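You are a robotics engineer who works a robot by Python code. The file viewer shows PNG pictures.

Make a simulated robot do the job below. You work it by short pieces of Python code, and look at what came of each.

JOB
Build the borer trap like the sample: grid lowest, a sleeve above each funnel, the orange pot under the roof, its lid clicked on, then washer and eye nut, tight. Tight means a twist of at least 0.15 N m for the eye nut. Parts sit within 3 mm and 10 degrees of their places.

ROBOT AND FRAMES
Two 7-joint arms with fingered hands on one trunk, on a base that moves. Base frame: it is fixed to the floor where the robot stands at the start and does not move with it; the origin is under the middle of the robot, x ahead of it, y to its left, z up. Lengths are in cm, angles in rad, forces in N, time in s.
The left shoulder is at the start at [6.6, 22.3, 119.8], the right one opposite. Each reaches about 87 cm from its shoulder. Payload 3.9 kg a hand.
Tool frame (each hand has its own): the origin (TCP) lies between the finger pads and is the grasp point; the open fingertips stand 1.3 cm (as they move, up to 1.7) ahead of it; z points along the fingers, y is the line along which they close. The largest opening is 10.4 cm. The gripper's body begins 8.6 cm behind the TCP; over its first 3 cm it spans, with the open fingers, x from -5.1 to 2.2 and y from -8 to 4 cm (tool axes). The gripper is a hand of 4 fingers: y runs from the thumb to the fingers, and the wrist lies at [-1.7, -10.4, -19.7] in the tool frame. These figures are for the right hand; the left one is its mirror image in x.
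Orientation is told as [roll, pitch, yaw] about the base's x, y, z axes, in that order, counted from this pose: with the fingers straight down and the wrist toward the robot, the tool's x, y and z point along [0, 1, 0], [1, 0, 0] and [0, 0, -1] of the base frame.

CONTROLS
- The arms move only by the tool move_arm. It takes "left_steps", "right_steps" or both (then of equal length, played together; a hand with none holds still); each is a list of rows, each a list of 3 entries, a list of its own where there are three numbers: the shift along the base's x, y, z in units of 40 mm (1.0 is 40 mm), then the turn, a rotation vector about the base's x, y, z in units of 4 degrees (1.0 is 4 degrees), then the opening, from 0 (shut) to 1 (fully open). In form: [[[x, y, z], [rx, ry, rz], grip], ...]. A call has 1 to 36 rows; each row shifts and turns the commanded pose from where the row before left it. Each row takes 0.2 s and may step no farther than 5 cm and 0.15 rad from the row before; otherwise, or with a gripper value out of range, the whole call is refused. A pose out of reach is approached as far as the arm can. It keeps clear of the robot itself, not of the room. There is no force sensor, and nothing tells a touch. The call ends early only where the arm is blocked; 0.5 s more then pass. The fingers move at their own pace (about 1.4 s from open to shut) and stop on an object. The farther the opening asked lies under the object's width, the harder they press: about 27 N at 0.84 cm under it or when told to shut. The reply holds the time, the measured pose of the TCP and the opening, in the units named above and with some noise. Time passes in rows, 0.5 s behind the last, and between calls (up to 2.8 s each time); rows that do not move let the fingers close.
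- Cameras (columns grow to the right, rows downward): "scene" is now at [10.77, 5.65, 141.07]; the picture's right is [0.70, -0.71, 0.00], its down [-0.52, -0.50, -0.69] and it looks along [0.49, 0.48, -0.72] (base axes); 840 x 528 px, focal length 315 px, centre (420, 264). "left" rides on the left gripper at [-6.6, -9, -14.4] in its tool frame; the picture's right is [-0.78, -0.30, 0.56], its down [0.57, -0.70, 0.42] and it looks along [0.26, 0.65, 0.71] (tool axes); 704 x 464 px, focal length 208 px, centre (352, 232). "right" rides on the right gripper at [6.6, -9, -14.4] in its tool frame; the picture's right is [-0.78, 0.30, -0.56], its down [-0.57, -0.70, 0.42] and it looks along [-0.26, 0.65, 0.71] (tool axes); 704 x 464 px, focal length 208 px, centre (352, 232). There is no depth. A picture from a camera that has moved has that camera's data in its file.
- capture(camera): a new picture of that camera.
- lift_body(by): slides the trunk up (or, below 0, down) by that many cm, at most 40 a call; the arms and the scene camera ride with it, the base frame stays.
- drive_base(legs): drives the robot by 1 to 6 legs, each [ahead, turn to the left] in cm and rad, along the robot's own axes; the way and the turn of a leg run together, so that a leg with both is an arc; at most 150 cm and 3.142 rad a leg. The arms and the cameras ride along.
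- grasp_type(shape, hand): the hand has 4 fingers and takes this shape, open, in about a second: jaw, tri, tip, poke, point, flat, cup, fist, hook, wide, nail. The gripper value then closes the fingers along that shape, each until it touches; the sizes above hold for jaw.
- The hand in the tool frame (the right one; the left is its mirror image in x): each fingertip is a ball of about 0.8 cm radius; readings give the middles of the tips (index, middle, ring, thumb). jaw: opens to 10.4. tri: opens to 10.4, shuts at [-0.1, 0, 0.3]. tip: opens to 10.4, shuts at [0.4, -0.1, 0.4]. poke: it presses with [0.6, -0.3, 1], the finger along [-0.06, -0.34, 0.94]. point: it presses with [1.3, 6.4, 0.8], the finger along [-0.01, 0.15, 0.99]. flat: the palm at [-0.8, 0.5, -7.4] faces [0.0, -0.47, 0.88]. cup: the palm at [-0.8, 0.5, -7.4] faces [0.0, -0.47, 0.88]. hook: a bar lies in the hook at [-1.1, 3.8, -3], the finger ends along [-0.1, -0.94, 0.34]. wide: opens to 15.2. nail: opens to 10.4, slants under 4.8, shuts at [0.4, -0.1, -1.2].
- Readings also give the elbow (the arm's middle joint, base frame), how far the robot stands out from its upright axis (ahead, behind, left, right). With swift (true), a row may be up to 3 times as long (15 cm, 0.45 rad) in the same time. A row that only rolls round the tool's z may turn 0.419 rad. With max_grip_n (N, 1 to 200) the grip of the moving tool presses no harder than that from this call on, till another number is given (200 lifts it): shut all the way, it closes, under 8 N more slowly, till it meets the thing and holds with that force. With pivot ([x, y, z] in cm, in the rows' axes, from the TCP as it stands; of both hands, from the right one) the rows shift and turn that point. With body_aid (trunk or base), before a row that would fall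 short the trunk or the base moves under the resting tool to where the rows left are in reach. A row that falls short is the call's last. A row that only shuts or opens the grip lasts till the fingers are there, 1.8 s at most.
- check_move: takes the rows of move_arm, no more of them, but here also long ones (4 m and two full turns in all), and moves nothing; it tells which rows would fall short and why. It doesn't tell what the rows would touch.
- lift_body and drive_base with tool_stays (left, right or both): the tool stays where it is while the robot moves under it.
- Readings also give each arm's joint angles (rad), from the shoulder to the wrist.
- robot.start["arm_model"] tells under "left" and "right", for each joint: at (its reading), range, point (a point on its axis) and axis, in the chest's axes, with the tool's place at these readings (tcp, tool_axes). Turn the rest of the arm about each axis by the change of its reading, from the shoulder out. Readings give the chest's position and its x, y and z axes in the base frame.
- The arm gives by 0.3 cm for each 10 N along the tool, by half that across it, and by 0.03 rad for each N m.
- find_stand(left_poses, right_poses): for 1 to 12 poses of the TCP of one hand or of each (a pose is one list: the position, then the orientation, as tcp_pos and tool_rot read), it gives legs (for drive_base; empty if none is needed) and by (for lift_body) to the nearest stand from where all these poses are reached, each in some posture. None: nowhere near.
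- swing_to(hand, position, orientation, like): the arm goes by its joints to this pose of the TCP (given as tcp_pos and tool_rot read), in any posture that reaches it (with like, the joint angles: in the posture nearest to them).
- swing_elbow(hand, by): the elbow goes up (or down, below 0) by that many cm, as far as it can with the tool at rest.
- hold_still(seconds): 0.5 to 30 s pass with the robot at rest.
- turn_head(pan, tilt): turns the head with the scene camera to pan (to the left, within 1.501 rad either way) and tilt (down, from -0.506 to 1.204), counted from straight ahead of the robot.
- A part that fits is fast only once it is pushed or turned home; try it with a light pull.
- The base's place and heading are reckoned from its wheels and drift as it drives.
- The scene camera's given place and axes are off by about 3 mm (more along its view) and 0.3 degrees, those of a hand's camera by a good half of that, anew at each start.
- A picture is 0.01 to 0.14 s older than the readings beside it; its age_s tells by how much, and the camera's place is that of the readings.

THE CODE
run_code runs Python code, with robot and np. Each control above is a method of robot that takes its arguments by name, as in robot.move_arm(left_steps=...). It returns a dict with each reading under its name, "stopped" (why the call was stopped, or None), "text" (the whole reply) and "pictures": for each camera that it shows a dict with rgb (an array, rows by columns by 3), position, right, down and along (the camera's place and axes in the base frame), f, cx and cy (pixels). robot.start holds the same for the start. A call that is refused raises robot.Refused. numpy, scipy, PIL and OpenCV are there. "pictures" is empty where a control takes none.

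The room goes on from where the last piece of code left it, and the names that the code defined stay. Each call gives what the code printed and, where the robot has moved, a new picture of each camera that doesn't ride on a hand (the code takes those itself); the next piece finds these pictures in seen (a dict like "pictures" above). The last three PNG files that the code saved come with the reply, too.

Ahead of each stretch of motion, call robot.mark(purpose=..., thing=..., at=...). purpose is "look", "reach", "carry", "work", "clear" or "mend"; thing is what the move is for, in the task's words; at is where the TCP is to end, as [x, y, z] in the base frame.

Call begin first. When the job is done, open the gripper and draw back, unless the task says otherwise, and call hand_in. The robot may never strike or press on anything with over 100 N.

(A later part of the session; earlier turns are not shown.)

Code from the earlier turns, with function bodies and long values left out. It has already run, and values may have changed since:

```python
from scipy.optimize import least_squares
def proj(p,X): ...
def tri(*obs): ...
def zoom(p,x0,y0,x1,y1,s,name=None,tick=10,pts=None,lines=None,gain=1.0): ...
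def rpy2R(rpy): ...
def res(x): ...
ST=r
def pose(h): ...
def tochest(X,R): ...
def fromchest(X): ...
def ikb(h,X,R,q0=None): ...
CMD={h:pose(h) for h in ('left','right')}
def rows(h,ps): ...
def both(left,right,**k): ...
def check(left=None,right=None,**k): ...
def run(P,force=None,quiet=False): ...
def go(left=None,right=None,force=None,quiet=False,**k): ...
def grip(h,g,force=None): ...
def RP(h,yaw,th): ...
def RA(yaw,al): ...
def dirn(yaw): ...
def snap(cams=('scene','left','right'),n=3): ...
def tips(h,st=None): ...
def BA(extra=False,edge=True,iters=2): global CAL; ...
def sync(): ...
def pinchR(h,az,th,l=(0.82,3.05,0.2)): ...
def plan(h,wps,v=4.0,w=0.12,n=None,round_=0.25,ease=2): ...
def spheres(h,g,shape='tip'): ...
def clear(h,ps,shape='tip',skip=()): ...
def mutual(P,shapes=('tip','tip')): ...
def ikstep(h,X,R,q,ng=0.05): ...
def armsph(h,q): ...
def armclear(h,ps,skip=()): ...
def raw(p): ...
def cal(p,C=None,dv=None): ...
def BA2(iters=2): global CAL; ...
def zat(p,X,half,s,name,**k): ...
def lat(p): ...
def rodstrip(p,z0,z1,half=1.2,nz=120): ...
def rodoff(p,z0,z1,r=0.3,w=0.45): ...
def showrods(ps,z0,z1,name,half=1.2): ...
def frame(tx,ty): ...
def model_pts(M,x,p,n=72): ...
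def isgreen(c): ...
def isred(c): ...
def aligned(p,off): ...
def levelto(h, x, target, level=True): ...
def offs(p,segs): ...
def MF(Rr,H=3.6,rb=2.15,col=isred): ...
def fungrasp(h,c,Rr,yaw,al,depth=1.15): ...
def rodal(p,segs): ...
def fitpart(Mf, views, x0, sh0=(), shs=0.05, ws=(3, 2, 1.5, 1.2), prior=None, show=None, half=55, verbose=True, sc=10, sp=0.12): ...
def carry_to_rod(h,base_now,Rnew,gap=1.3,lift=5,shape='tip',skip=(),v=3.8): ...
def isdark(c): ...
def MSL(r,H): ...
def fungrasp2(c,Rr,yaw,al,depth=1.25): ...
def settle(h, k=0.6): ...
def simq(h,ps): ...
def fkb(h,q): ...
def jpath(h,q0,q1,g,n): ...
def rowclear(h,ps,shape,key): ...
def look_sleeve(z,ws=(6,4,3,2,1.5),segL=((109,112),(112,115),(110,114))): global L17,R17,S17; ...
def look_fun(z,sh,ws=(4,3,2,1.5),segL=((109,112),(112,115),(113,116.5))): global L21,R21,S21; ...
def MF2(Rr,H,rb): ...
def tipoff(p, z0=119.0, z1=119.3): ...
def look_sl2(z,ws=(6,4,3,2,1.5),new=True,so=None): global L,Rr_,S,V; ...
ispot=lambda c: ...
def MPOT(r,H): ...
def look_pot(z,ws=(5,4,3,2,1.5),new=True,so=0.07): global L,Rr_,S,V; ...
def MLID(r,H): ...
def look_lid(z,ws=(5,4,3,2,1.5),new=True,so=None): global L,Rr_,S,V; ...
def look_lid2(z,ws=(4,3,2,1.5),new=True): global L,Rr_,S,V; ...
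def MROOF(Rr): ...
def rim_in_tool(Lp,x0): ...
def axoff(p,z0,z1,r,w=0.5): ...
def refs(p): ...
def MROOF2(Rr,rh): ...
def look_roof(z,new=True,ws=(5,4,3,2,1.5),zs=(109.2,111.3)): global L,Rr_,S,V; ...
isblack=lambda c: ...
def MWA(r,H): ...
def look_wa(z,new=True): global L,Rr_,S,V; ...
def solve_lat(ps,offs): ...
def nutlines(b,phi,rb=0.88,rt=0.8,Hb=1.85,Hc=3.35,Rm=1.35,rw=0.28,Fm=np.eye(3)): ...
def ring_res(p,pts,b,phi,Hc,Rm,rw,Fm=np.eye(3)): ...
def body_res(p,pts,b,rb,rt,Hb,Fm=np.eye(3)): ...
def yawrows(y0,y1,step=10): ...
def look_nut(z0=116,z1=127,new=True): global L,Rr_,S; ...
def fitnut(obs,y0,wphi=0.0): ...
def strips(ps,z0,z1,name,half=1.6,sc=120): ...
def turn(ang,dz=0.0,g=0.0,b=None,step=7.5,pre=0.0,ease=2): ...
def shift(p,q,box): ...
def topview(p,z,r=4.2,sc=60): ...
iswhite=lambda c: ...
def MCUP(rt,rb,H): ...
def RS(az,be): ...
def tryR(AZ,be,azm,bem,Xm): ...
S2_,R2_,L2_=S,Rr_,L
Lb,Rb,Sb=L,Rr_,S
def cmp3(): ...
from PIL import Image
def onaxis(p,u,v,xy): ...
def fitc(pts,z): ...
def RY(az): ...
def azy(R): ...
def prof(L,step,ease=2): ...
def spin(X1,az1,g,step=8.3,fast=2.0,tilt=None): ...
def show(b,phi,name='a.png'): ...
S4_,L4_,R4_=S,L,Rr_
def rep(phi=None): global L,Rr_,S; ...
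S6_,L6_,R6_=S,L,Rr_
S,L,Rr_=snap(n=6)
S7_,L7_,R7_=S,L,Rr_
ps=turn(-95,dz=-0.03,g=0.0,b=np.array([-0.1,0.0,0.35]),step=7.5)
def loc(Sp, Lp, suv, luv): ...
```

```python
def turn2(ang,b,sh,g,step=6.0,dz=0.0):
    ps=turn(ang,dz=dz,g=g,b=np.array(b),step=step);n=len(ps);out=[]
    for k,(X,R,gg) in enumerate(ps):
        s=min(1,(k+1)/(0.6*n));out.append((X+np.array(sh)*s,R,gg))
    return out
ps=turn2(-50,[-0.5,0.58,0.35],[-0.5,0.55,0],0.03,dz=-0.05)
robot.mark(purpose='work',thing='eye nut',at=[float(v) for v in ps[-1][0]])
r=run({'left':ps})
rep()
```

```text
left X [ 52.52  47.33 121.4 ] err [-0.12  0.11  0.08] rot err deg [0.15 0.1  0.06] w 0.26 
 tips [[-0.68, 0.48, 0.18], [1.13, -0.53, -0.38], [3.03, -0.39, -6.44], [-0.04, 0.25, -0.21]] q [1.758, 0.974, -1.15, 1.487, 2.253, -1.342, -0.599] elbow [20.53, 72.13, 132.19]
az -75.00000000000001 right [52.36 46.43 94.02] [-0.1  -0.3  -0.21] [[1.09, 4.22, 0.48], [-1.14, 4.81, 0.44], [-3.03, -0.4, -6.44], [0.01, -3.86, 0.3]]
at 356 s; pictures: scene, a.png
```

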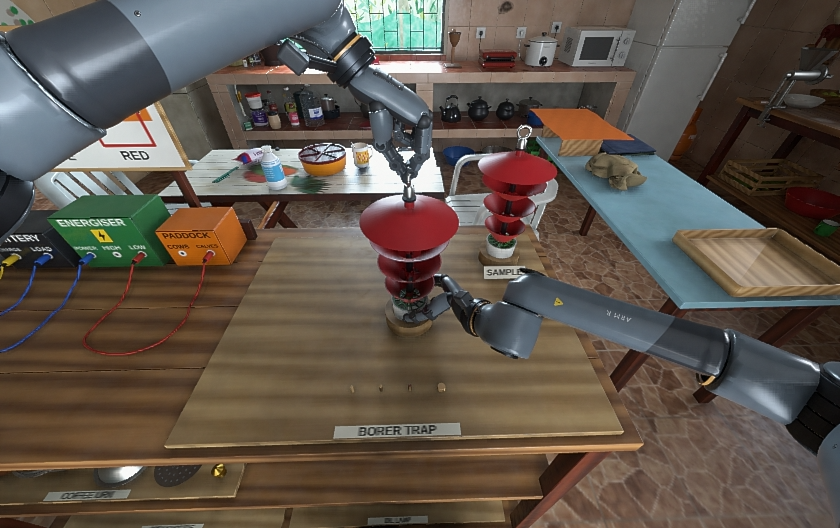

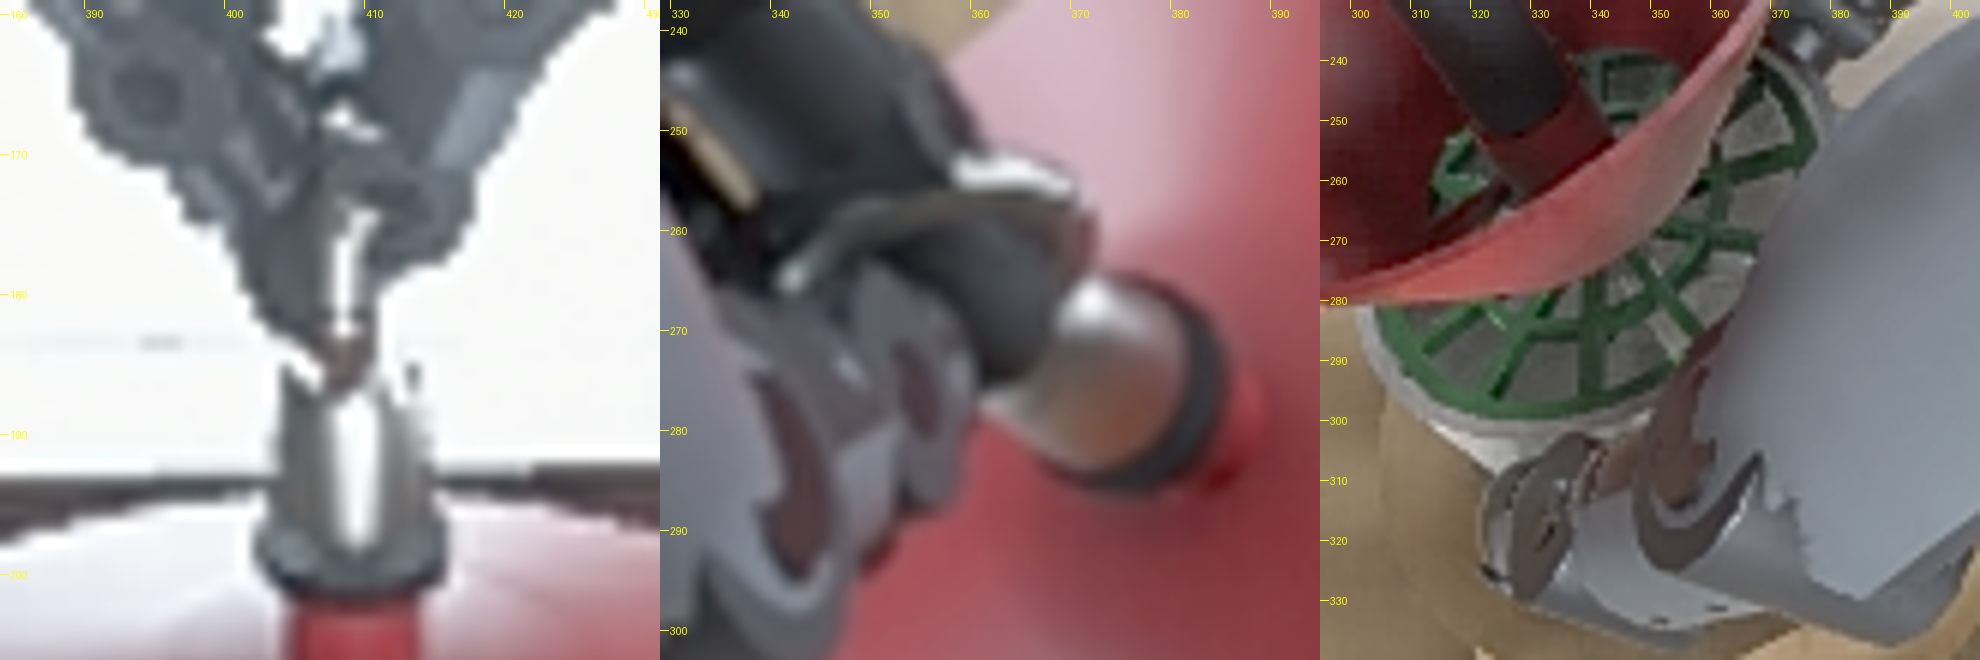

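```python
Sc_,Lc_,Rc_=S,L,Rr_
ps=turn2(-47,[-0.55,0.7,0.35],[0,0.1,0],0.03,dz=-0.04)
robot.mark(purpose='work',thing='eye nut',at=[float(v) for v in ps[-1][0]])
r=run({'left':ps})
rep()
```

```text
left X [ 53.04  46.8  121.45] err [-0.09 -0.    0.17] rot err deg [-0.13 -0.32 -0.1 ] w 0.26 
 tips [[-0.69, 0.55, 0.3], [1.09, -0.15, -0.19], [3.09, -0.53, -6.23], [0.03, 0.12, -0.18]] q [1.801, 0.574, -1.044, 0.885, 2.325, -1.941, -1.389] elbow [27.19, 62.65, 131.43]
az -122.00000000000001 right [52.36 46.43 94.01] [-0.03 -0.41 -0.16] [[1.09, 4.22, 0.48], [-1.14, 4.81, 0.44], [-3.03, -0.4, -6.44], [0.01, -3.86, 0.3]]
at 358 s; pictures: scene, a.png
```

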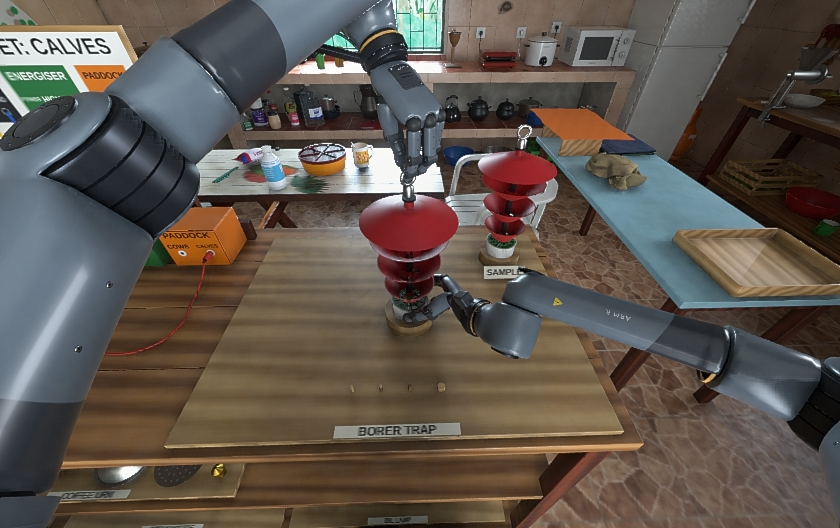

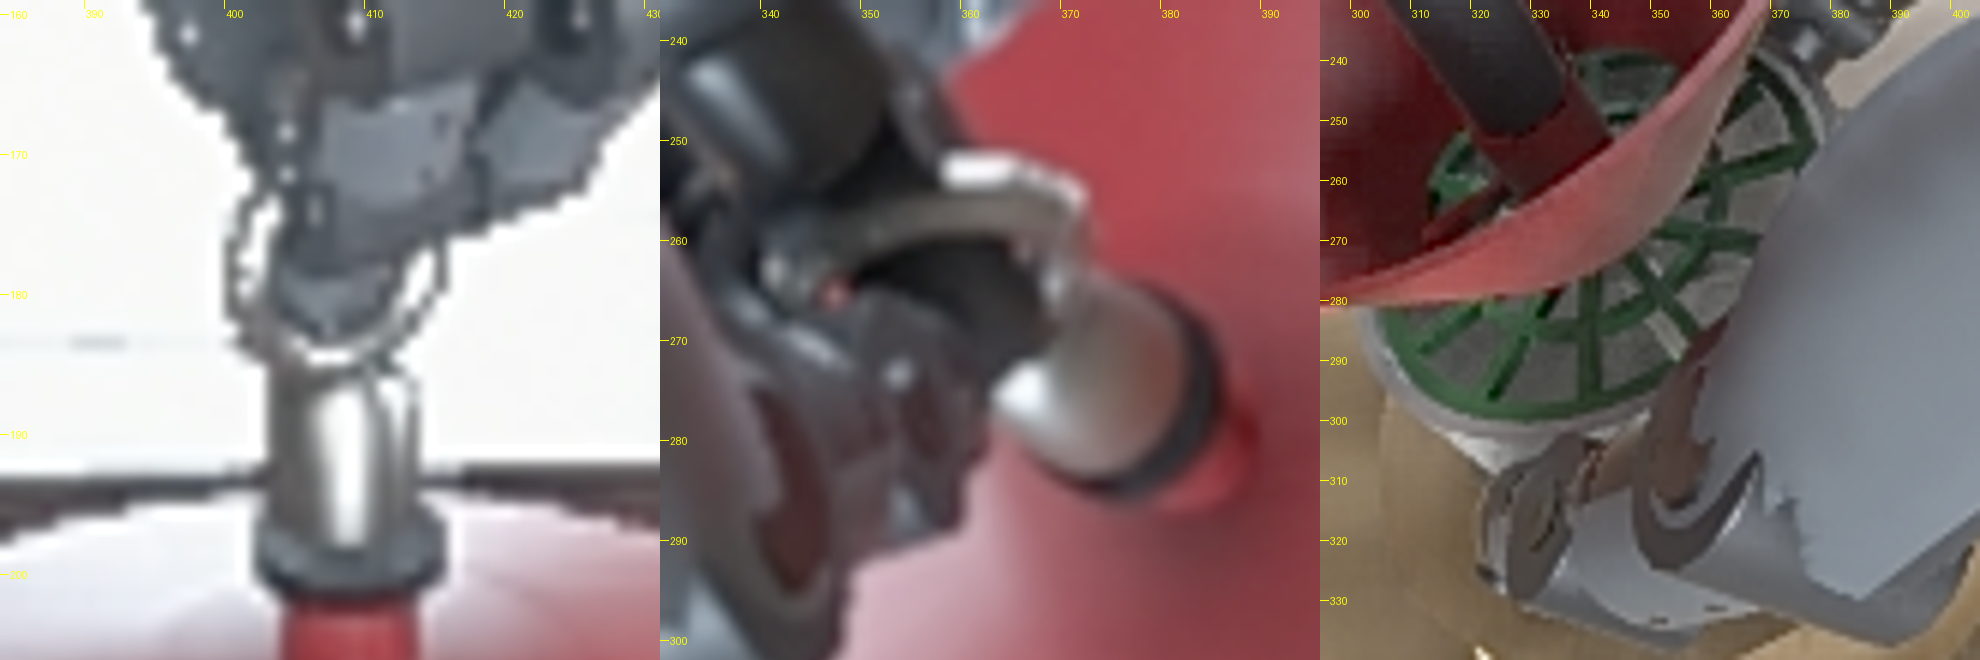

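```python
Sd_,Ld_,Rd_=S,L,Rr_
X,R=CMD['left']
NX=np.array([52.26,46.52,121.35])
ps=[(X,R,0.46)]+spin(NX,60,0.46)
robot.mark(purpose='reach',thing='eye nut',at=[float(v) for v in NX])
r=run({'left':ps})
S,L,Rr_=snap(n=8)
show([52.2,46.45,118.4],-30)
Image.fromarray(np.vstack([np.hstack([np.array(zoom(p,360,264,395,302,14,None,gain=1.6,tick=5)) for p in (L4_,L7_,L)]),np.hstack([np.array(zoom(p,392,172,427,210,14,None,gain=1.3,tick=5)) for p in (S4_,S7_,S)])])).save('b.png')
```

```text
left X [ 52.2   46.46 121.36] err [-0.06 -0.06  0.01] rot err deg [-0.36 -0.05 -0.13] w 4.74 
 tips [[-1.01, 3.21, 0.31], [1.09, 3.11, 0.29], [2.96, -0.69, -5.39], [0.0, -3.3, 0.3]] q [2.25, 0.771, -1.684, 1.728, 1.719, -1.688, 2.053] elbow [20.25, 63.17, 142.04]
at 365 s; pictures: scene, a.png, b.png
```

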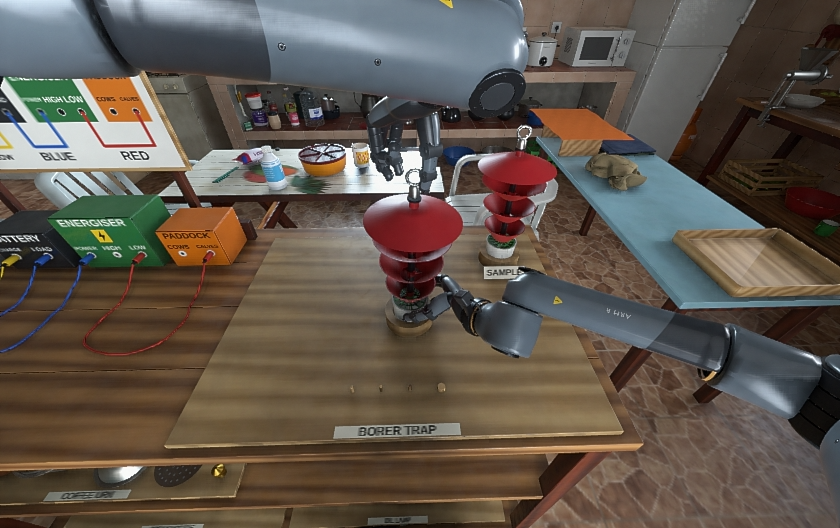

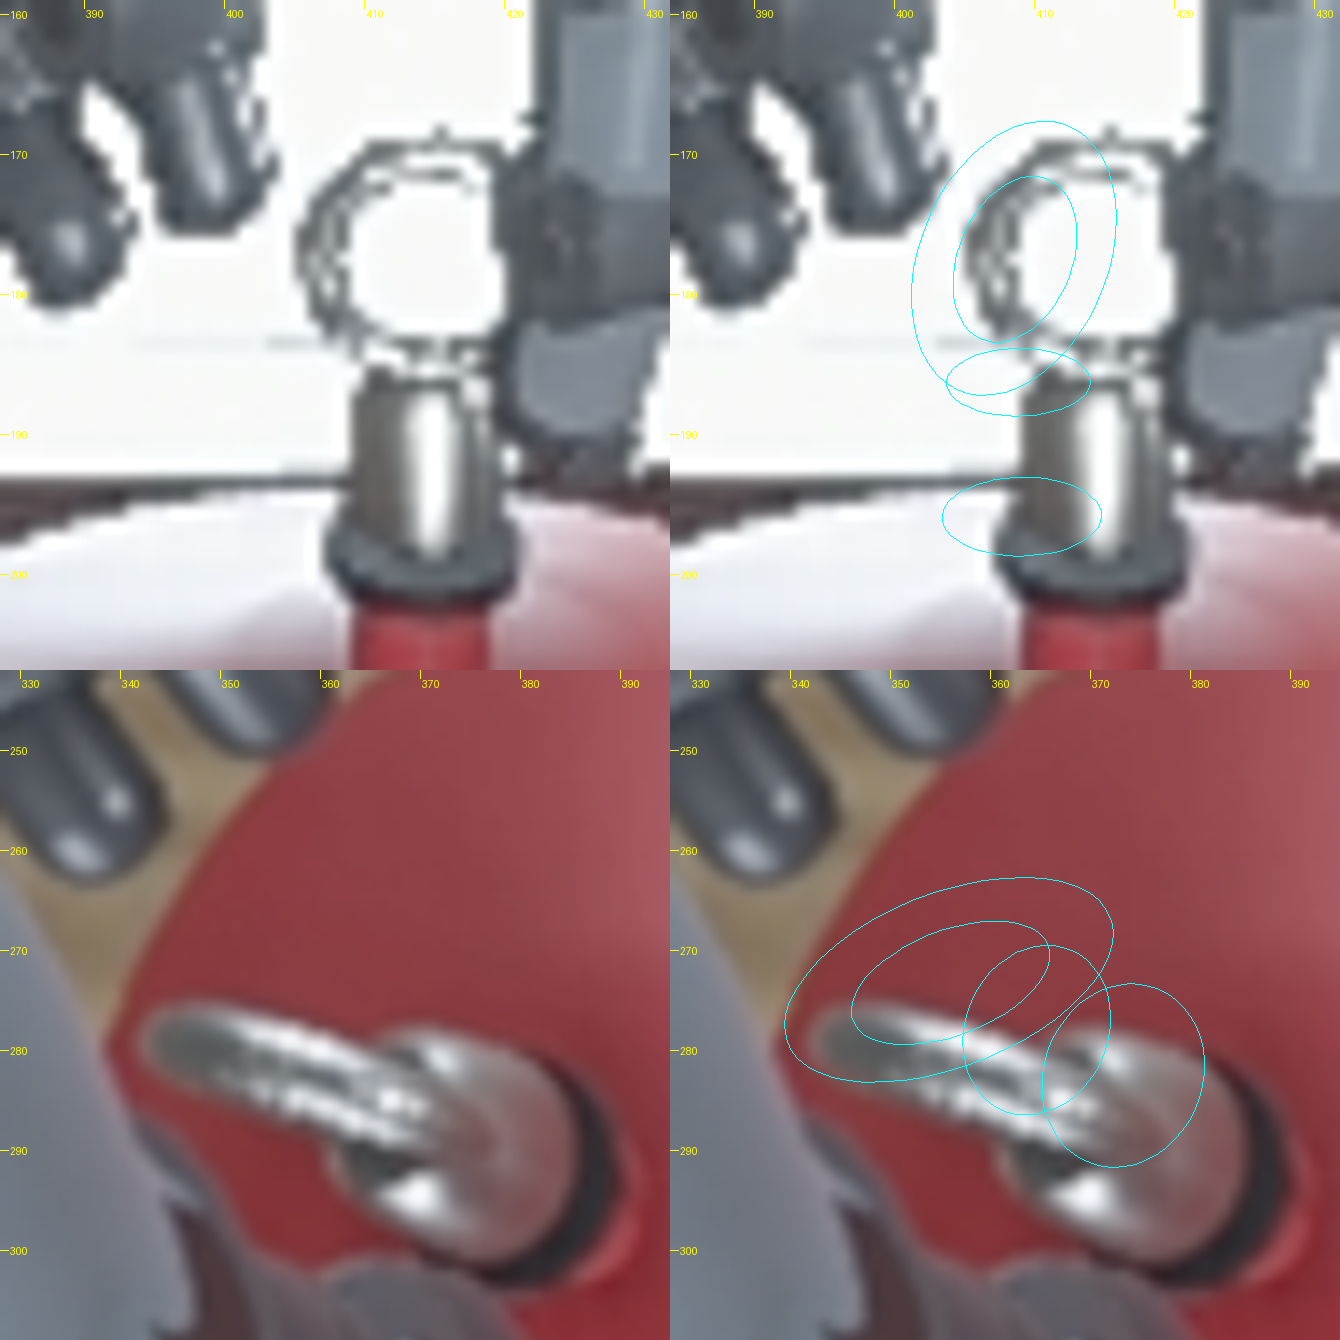

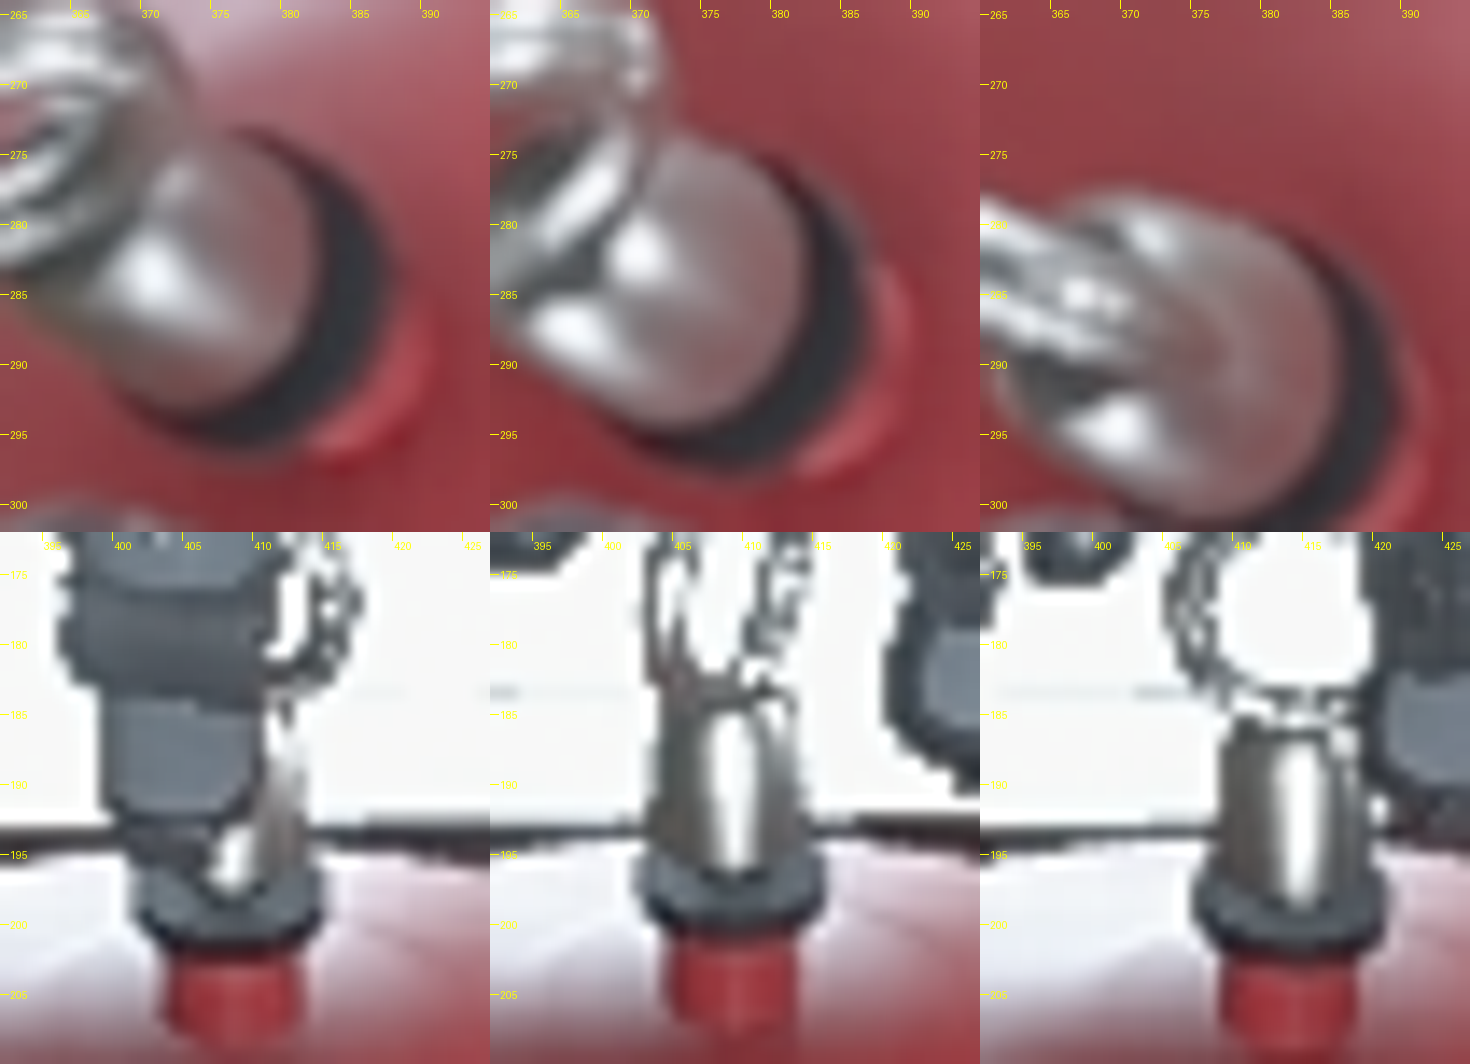

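```python
Se_,Le_,Re_=S,L,Rr_
print(ST['right_tcp_pos'],ST['right_fingertips'],ST['right_gripper_width'])
Image.fromarray(np.hstack([np.array(zoom(p,355,160,470,345,5,None,gain=1.3)) for p in (S2_,S4_,S)])).save('a.png')
Image.fromarray(np.hstack([np.array(zoom(p,280,200,430,370,4,None,gain=1.4)) for p in (Rb,R4_,Rr_)])).save('b.png')
for nm,box in (('roof',(360,215,460,245)),('mid funnel',(378,258,442,275)),('small funnel',(385,280,432,298)),('cup',(390,298,412,312)),('stand',(385,322,425,338))):
    print(nm,shift(S2_,S4_,box),shift(S2_,S,box))
print(L['position'])
```

```text
[52.32, 46.41, 94.04] [[1.09, 4.22, 0.48], [-1.14, 4.81, 0.44], [-3.03, -0.4, -6.44], [-0.07, -3.66, 0.27]] 6.45
roof (array([2.83, 1.04], dtype=float32), 0.956) (array([8.63, 2.31], dtype=float32), 0.792)
mid funnel (array([1.66, 1.37], dtype=float32), 0.966) (array([5.08, 1.99], dtype=float32), 0.906)
small funnel (array([1.25, 0.3 ], dtype=float32), 0.907) (array([2.76, 0.66], dtype=float32), 0.887)
cup (array([ 0.3 , -0.04], dtype=float32), 0.93) (array([ 0.98, -0.43], dtype=float32), 0.889)
stand (array([0.52, 1.63], dtype=float32), 0.811) (array([0.57, 1.37], dtype=float32), 0.817)
[ 53.26  35.67 135.67]
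at 365 s; pictures: a.png, b.png
```

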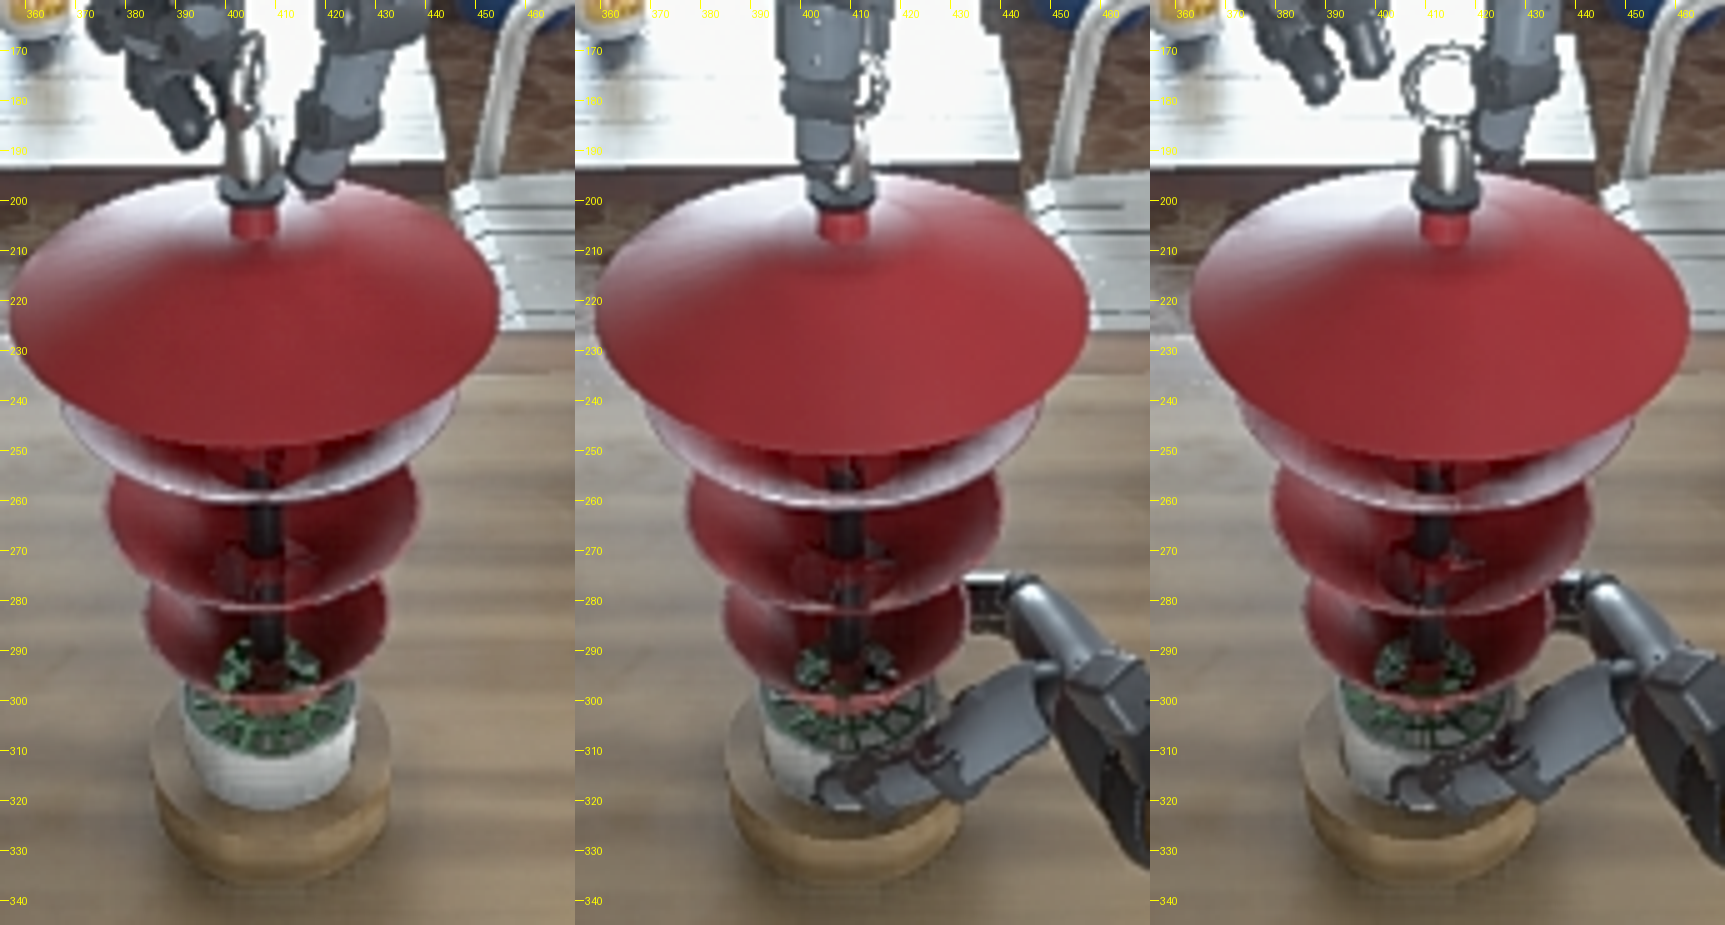

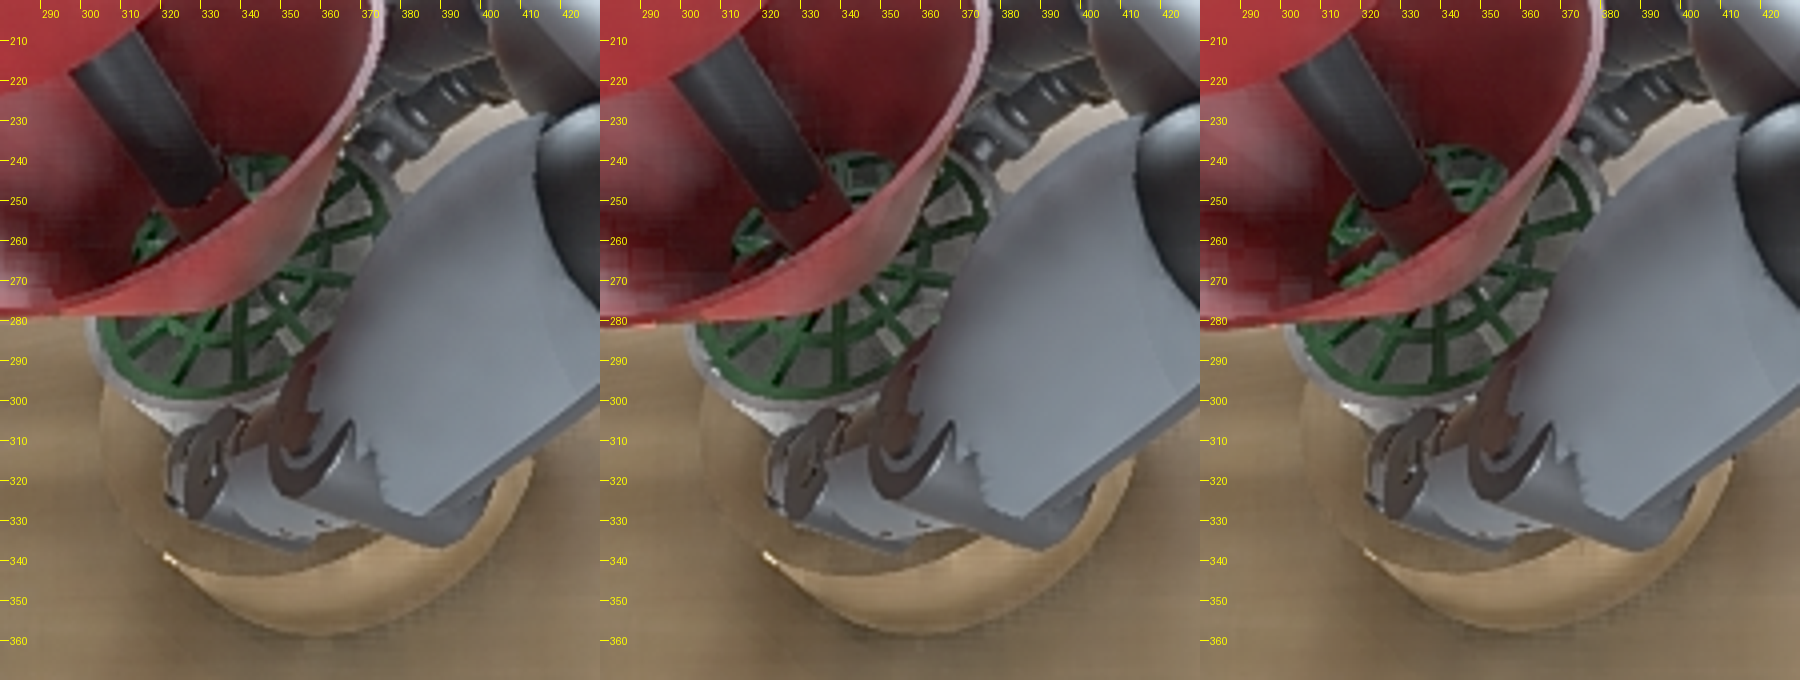

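```python
w=loc(S,L,(414.3,202.4),(389.4,296.5))
print('ring centre',tri((S,414.2,177.6),(L,357.5,283.3)))
show([w[0],w[1],w[2]+0.45],98)
```

```text
washer [ 51.81  45.49 118.26] res [ 0.2  0.1 -0.1 -0.1] in tool [-0.14 -1.02  3.11]
ring centre (array([ 51.65,  45.47, 121.8 ]), [array([-0.2, -0.2]), array([0.4, 0.3])])
at 365 s; pictures: a.png
```

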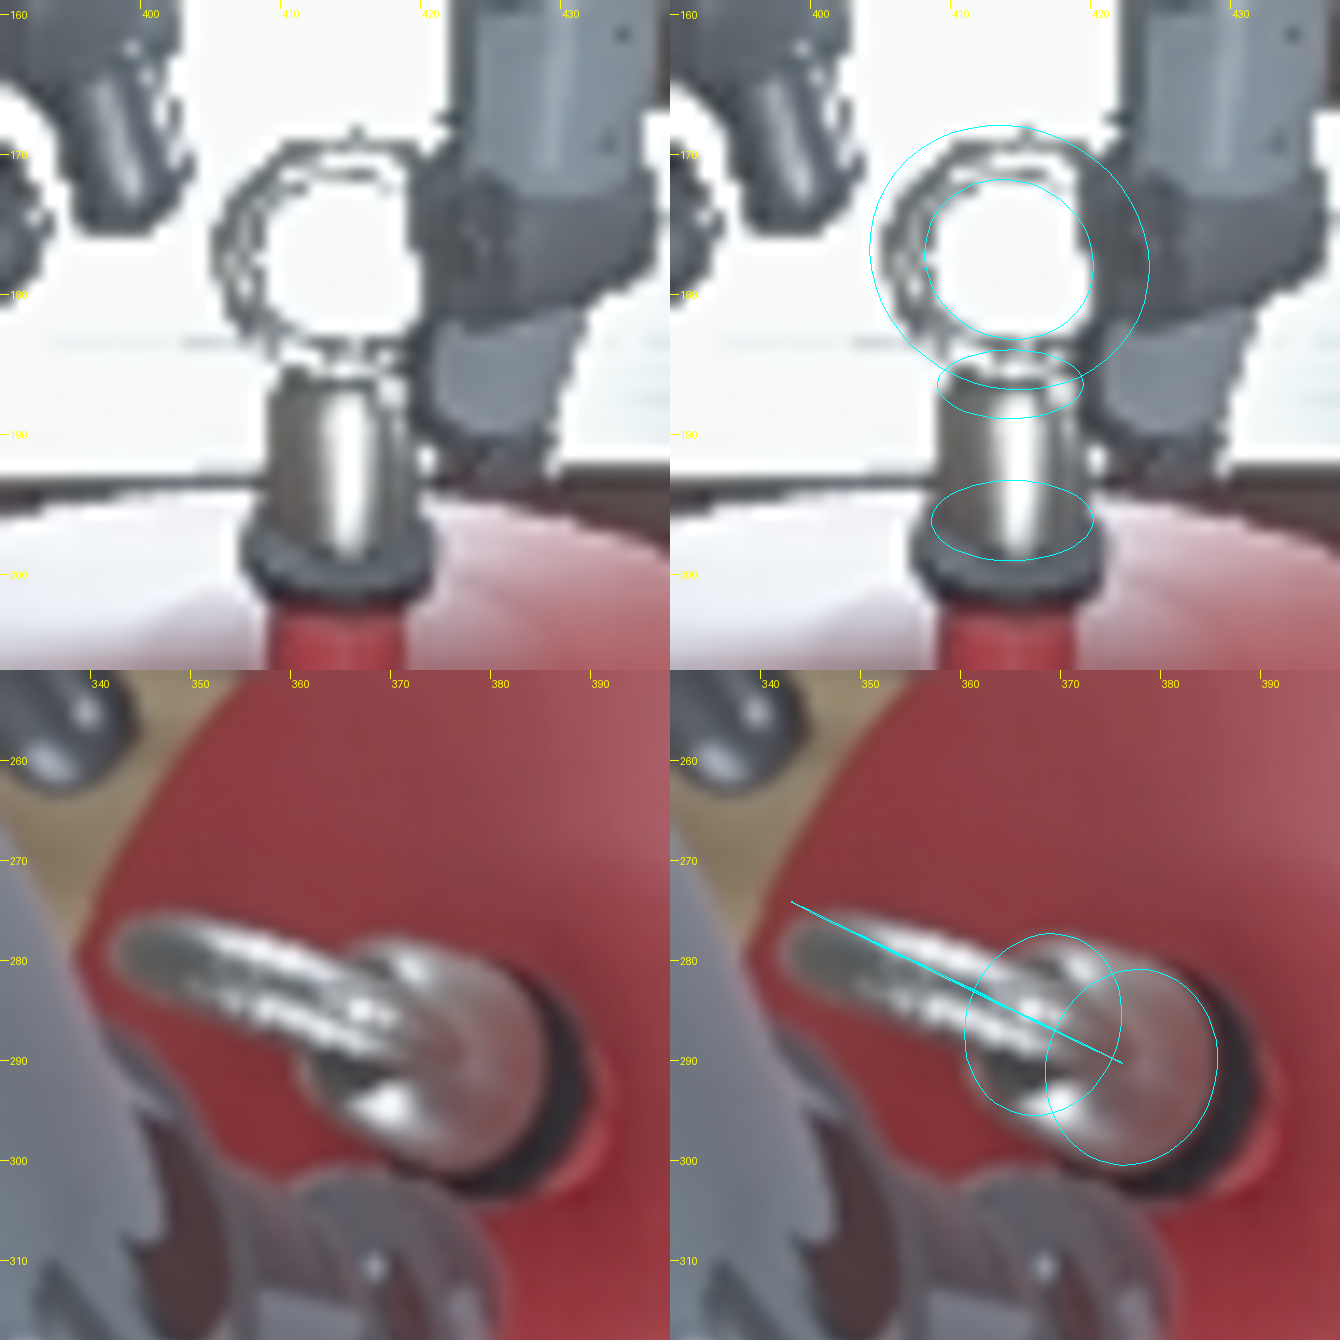

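```python
NX=np.array([51.72,45.68,121.55])
ps=spin(NX,13,0.46,fast=1.3);ps+=[(ps[-1][0],ps[-1][1],0.035)]
robot.mark(purpose='reach',thing='eye nut',at=[float(v) for v in NX])
r=run({'left':ps})
rep()
```

```text
left X [ 51.64  45.69 121.65] err [-0.08  0.01  0.1 ] rot err deg [0.21 0.11 0.06] w 0.9 
 tips [[-0.65, 0.61, 0.17], [1.07, 0.89, 0.2], [2.98, -0.71, -5.82], [-0.05, -0.35, 0.04]] q [2.155, 1.047, -1.595, 1.981, 1.566, -1.276, 1.375] elbow [16.38, 70.18, 140.26]
az 13.0 right [52.33 46.4  94.04] [-0.01 -0.    0.02] [[1.12, 4.07, 0.4], [-1.14, 4.81, 0.44], [-3.03, -0.4, -6.44], [-0.03, -3.7, 0.24]]
at 369 s; pictures: scene, a.png
```

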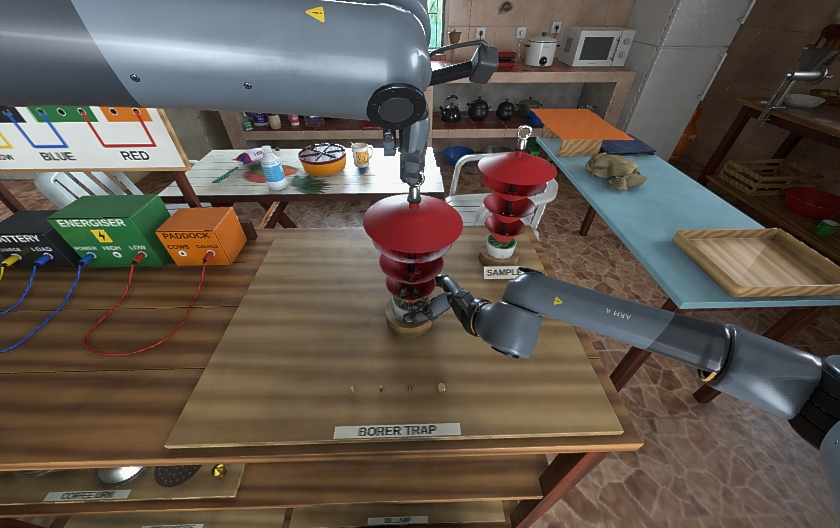

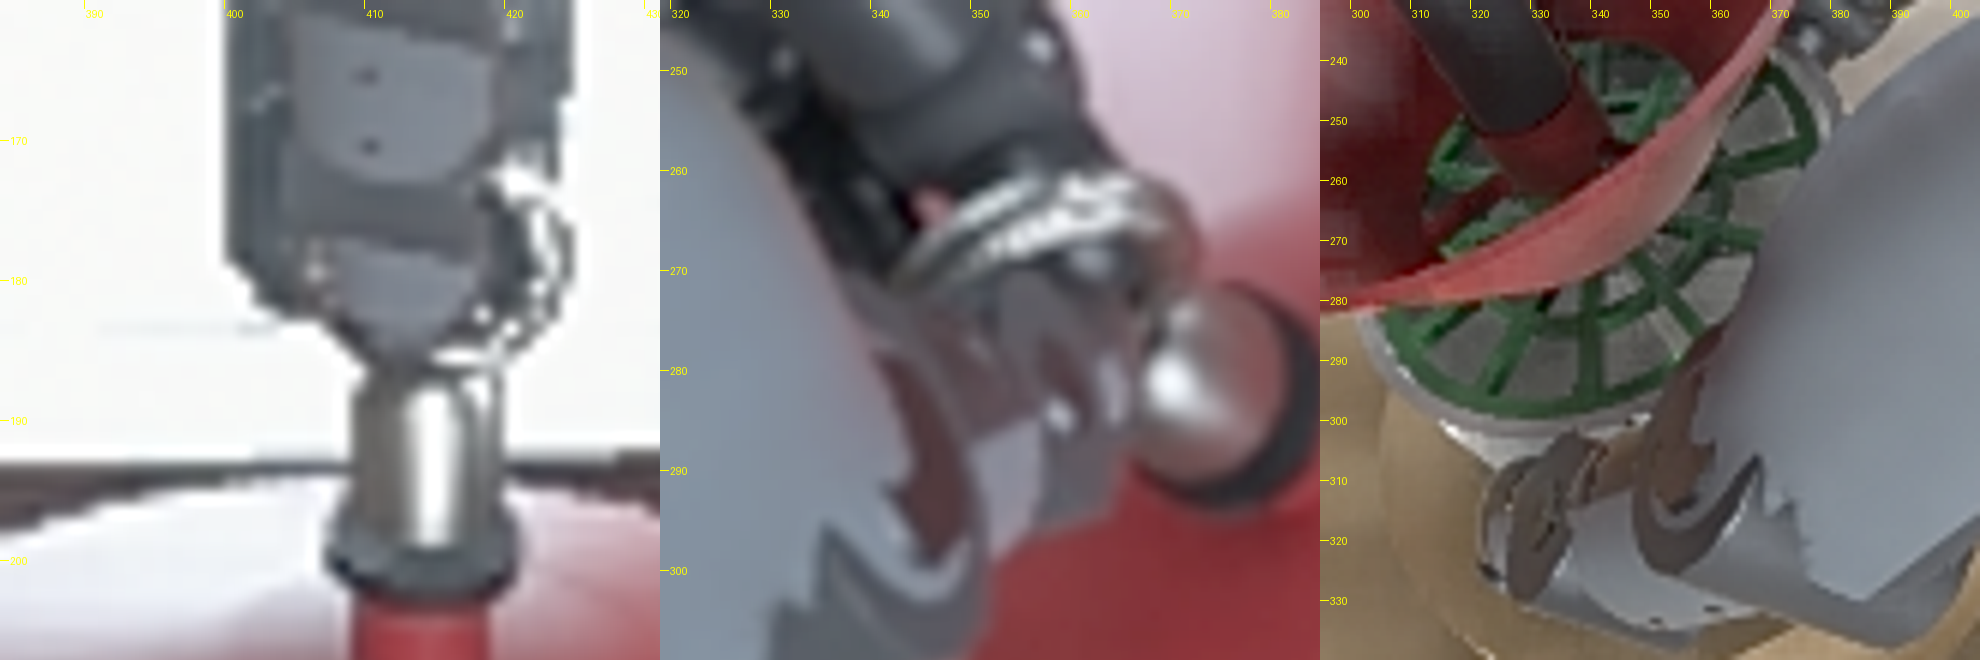

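```python
Sf_,Lf_,Rf_=S,L,Rr_
ps=turn2(-135,[-0.2,0.1,0.35],[0.5,1.1,0],0.035,step=7.5,dz=-0.25)
robot.mark(purpose='work',thing='eye nut',at=[float(v) for v in ps[-1][0]])
r=run({'left':ps})
rep()
```

```text
left X [ 52.45  46.39 121.53] err [-0.14 -0.2   0.23] rot err deg [-0.08 -0.02 -0.15] w 0.26 
 tips [[-0.75, 0.81, 0.42], [1.13, 0.92, 0.38], [2.95, -0.6, -5.62], [0.03, -1.02, 0.33]] q [1.791, 0.59, -1.033, 0.927, 2.33, -1.934, -1.363] elbow [27.01, 63.36, 131.26]
az -122.0 right [52.39 46.45 94.11] [-0.16 -0.19 -0.16] [[1.06, 4.23, 0.37], [-1.13, 4.81, 0.27], [-3.03, -0.4, -6.44], [-0.03, -3.7, 0.24]]
at 374 s; pictures: scene, a.png
```

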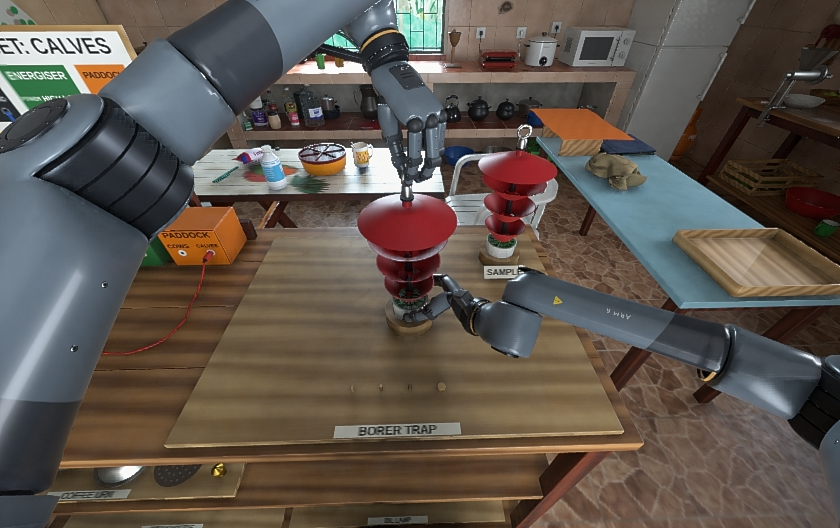

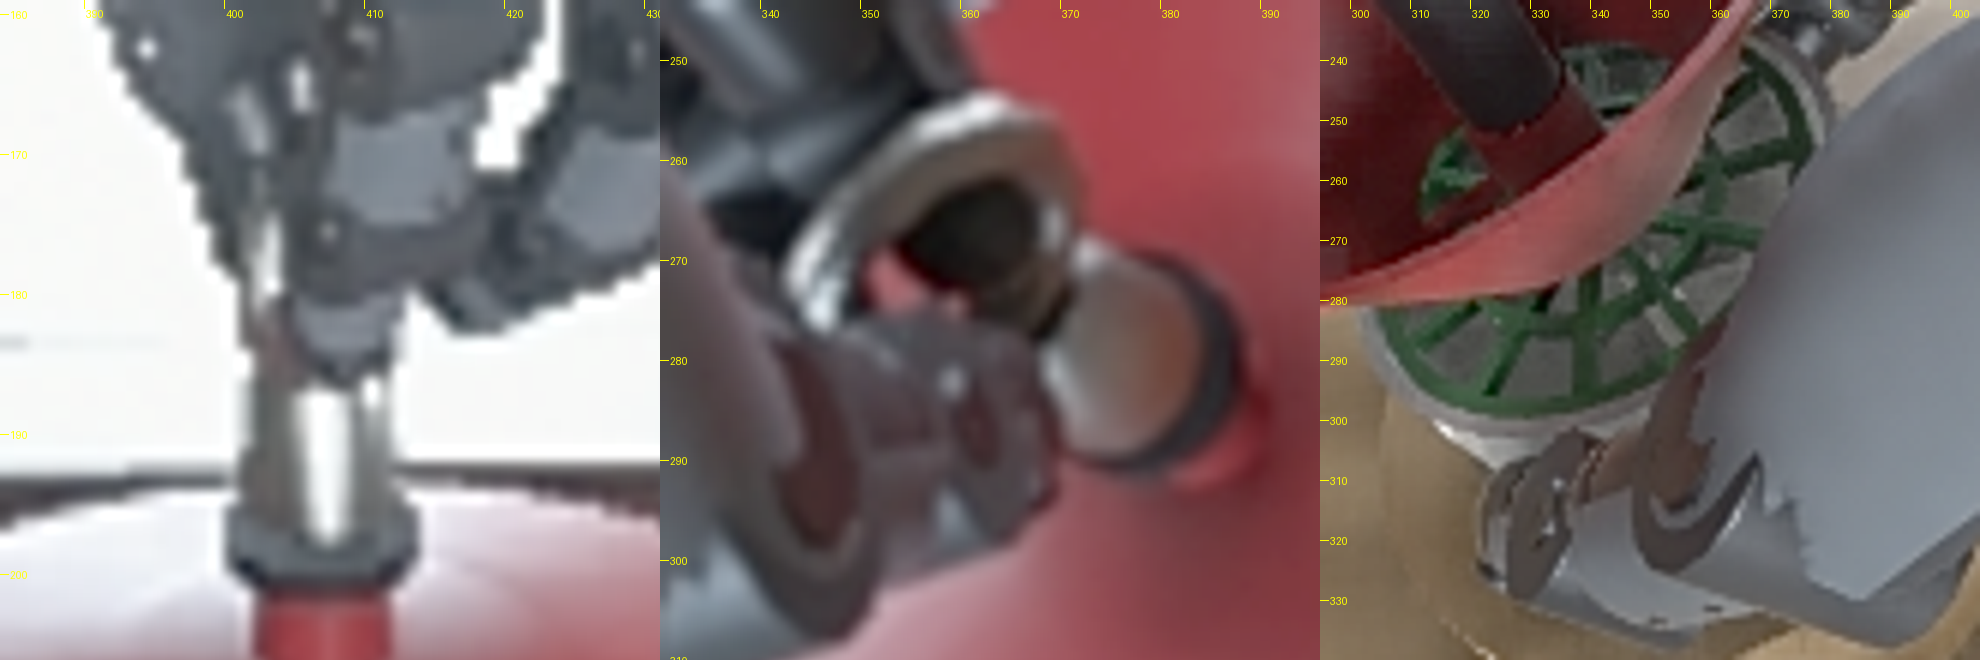

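```python
Sg_,Lg_,Rg_=S,L,Rr_
w=loc(S,L,(407.0,201.7),(386.6,284.6))
X,R=CMD['left']
NX=np.array([w[0]+0.12,w[1]+0.1,121.4])
ps=[(X,R,0.46)]+spin(NX,65,0.46)
robot.mark(purpose='reach',thing='eye nut',at=[float(v) for v in NX])
r=run({'left':ps})
S,L,Rr_=snap(n=8)
show([w[0],w[1],w[2]+0.42],0)
```

```text
washer [ 51.75  46.53 118.21] res [ 1.1 -0.6  0.7 -0.1] in tool [-0.67  0.25  3.32]
left X [ 51.83  46.51 121.58] err [-0.04 -0.12  0.18] rot err deg [-0.23  0.04  0.03] w 4.78 
 tips [[-1.01, 3.23, 0.41], [1.02, 3.23, 0.34], [3.05, -0.7, -5.39], [-0.05, -3.26, 0.27]] q [2.285, 0.745, -1.716, 1.698, 1.775, -1.717, 2.115] elbow [20.25, 62.02, 142.58]
at 380 s; pictures: scene, a.png
```

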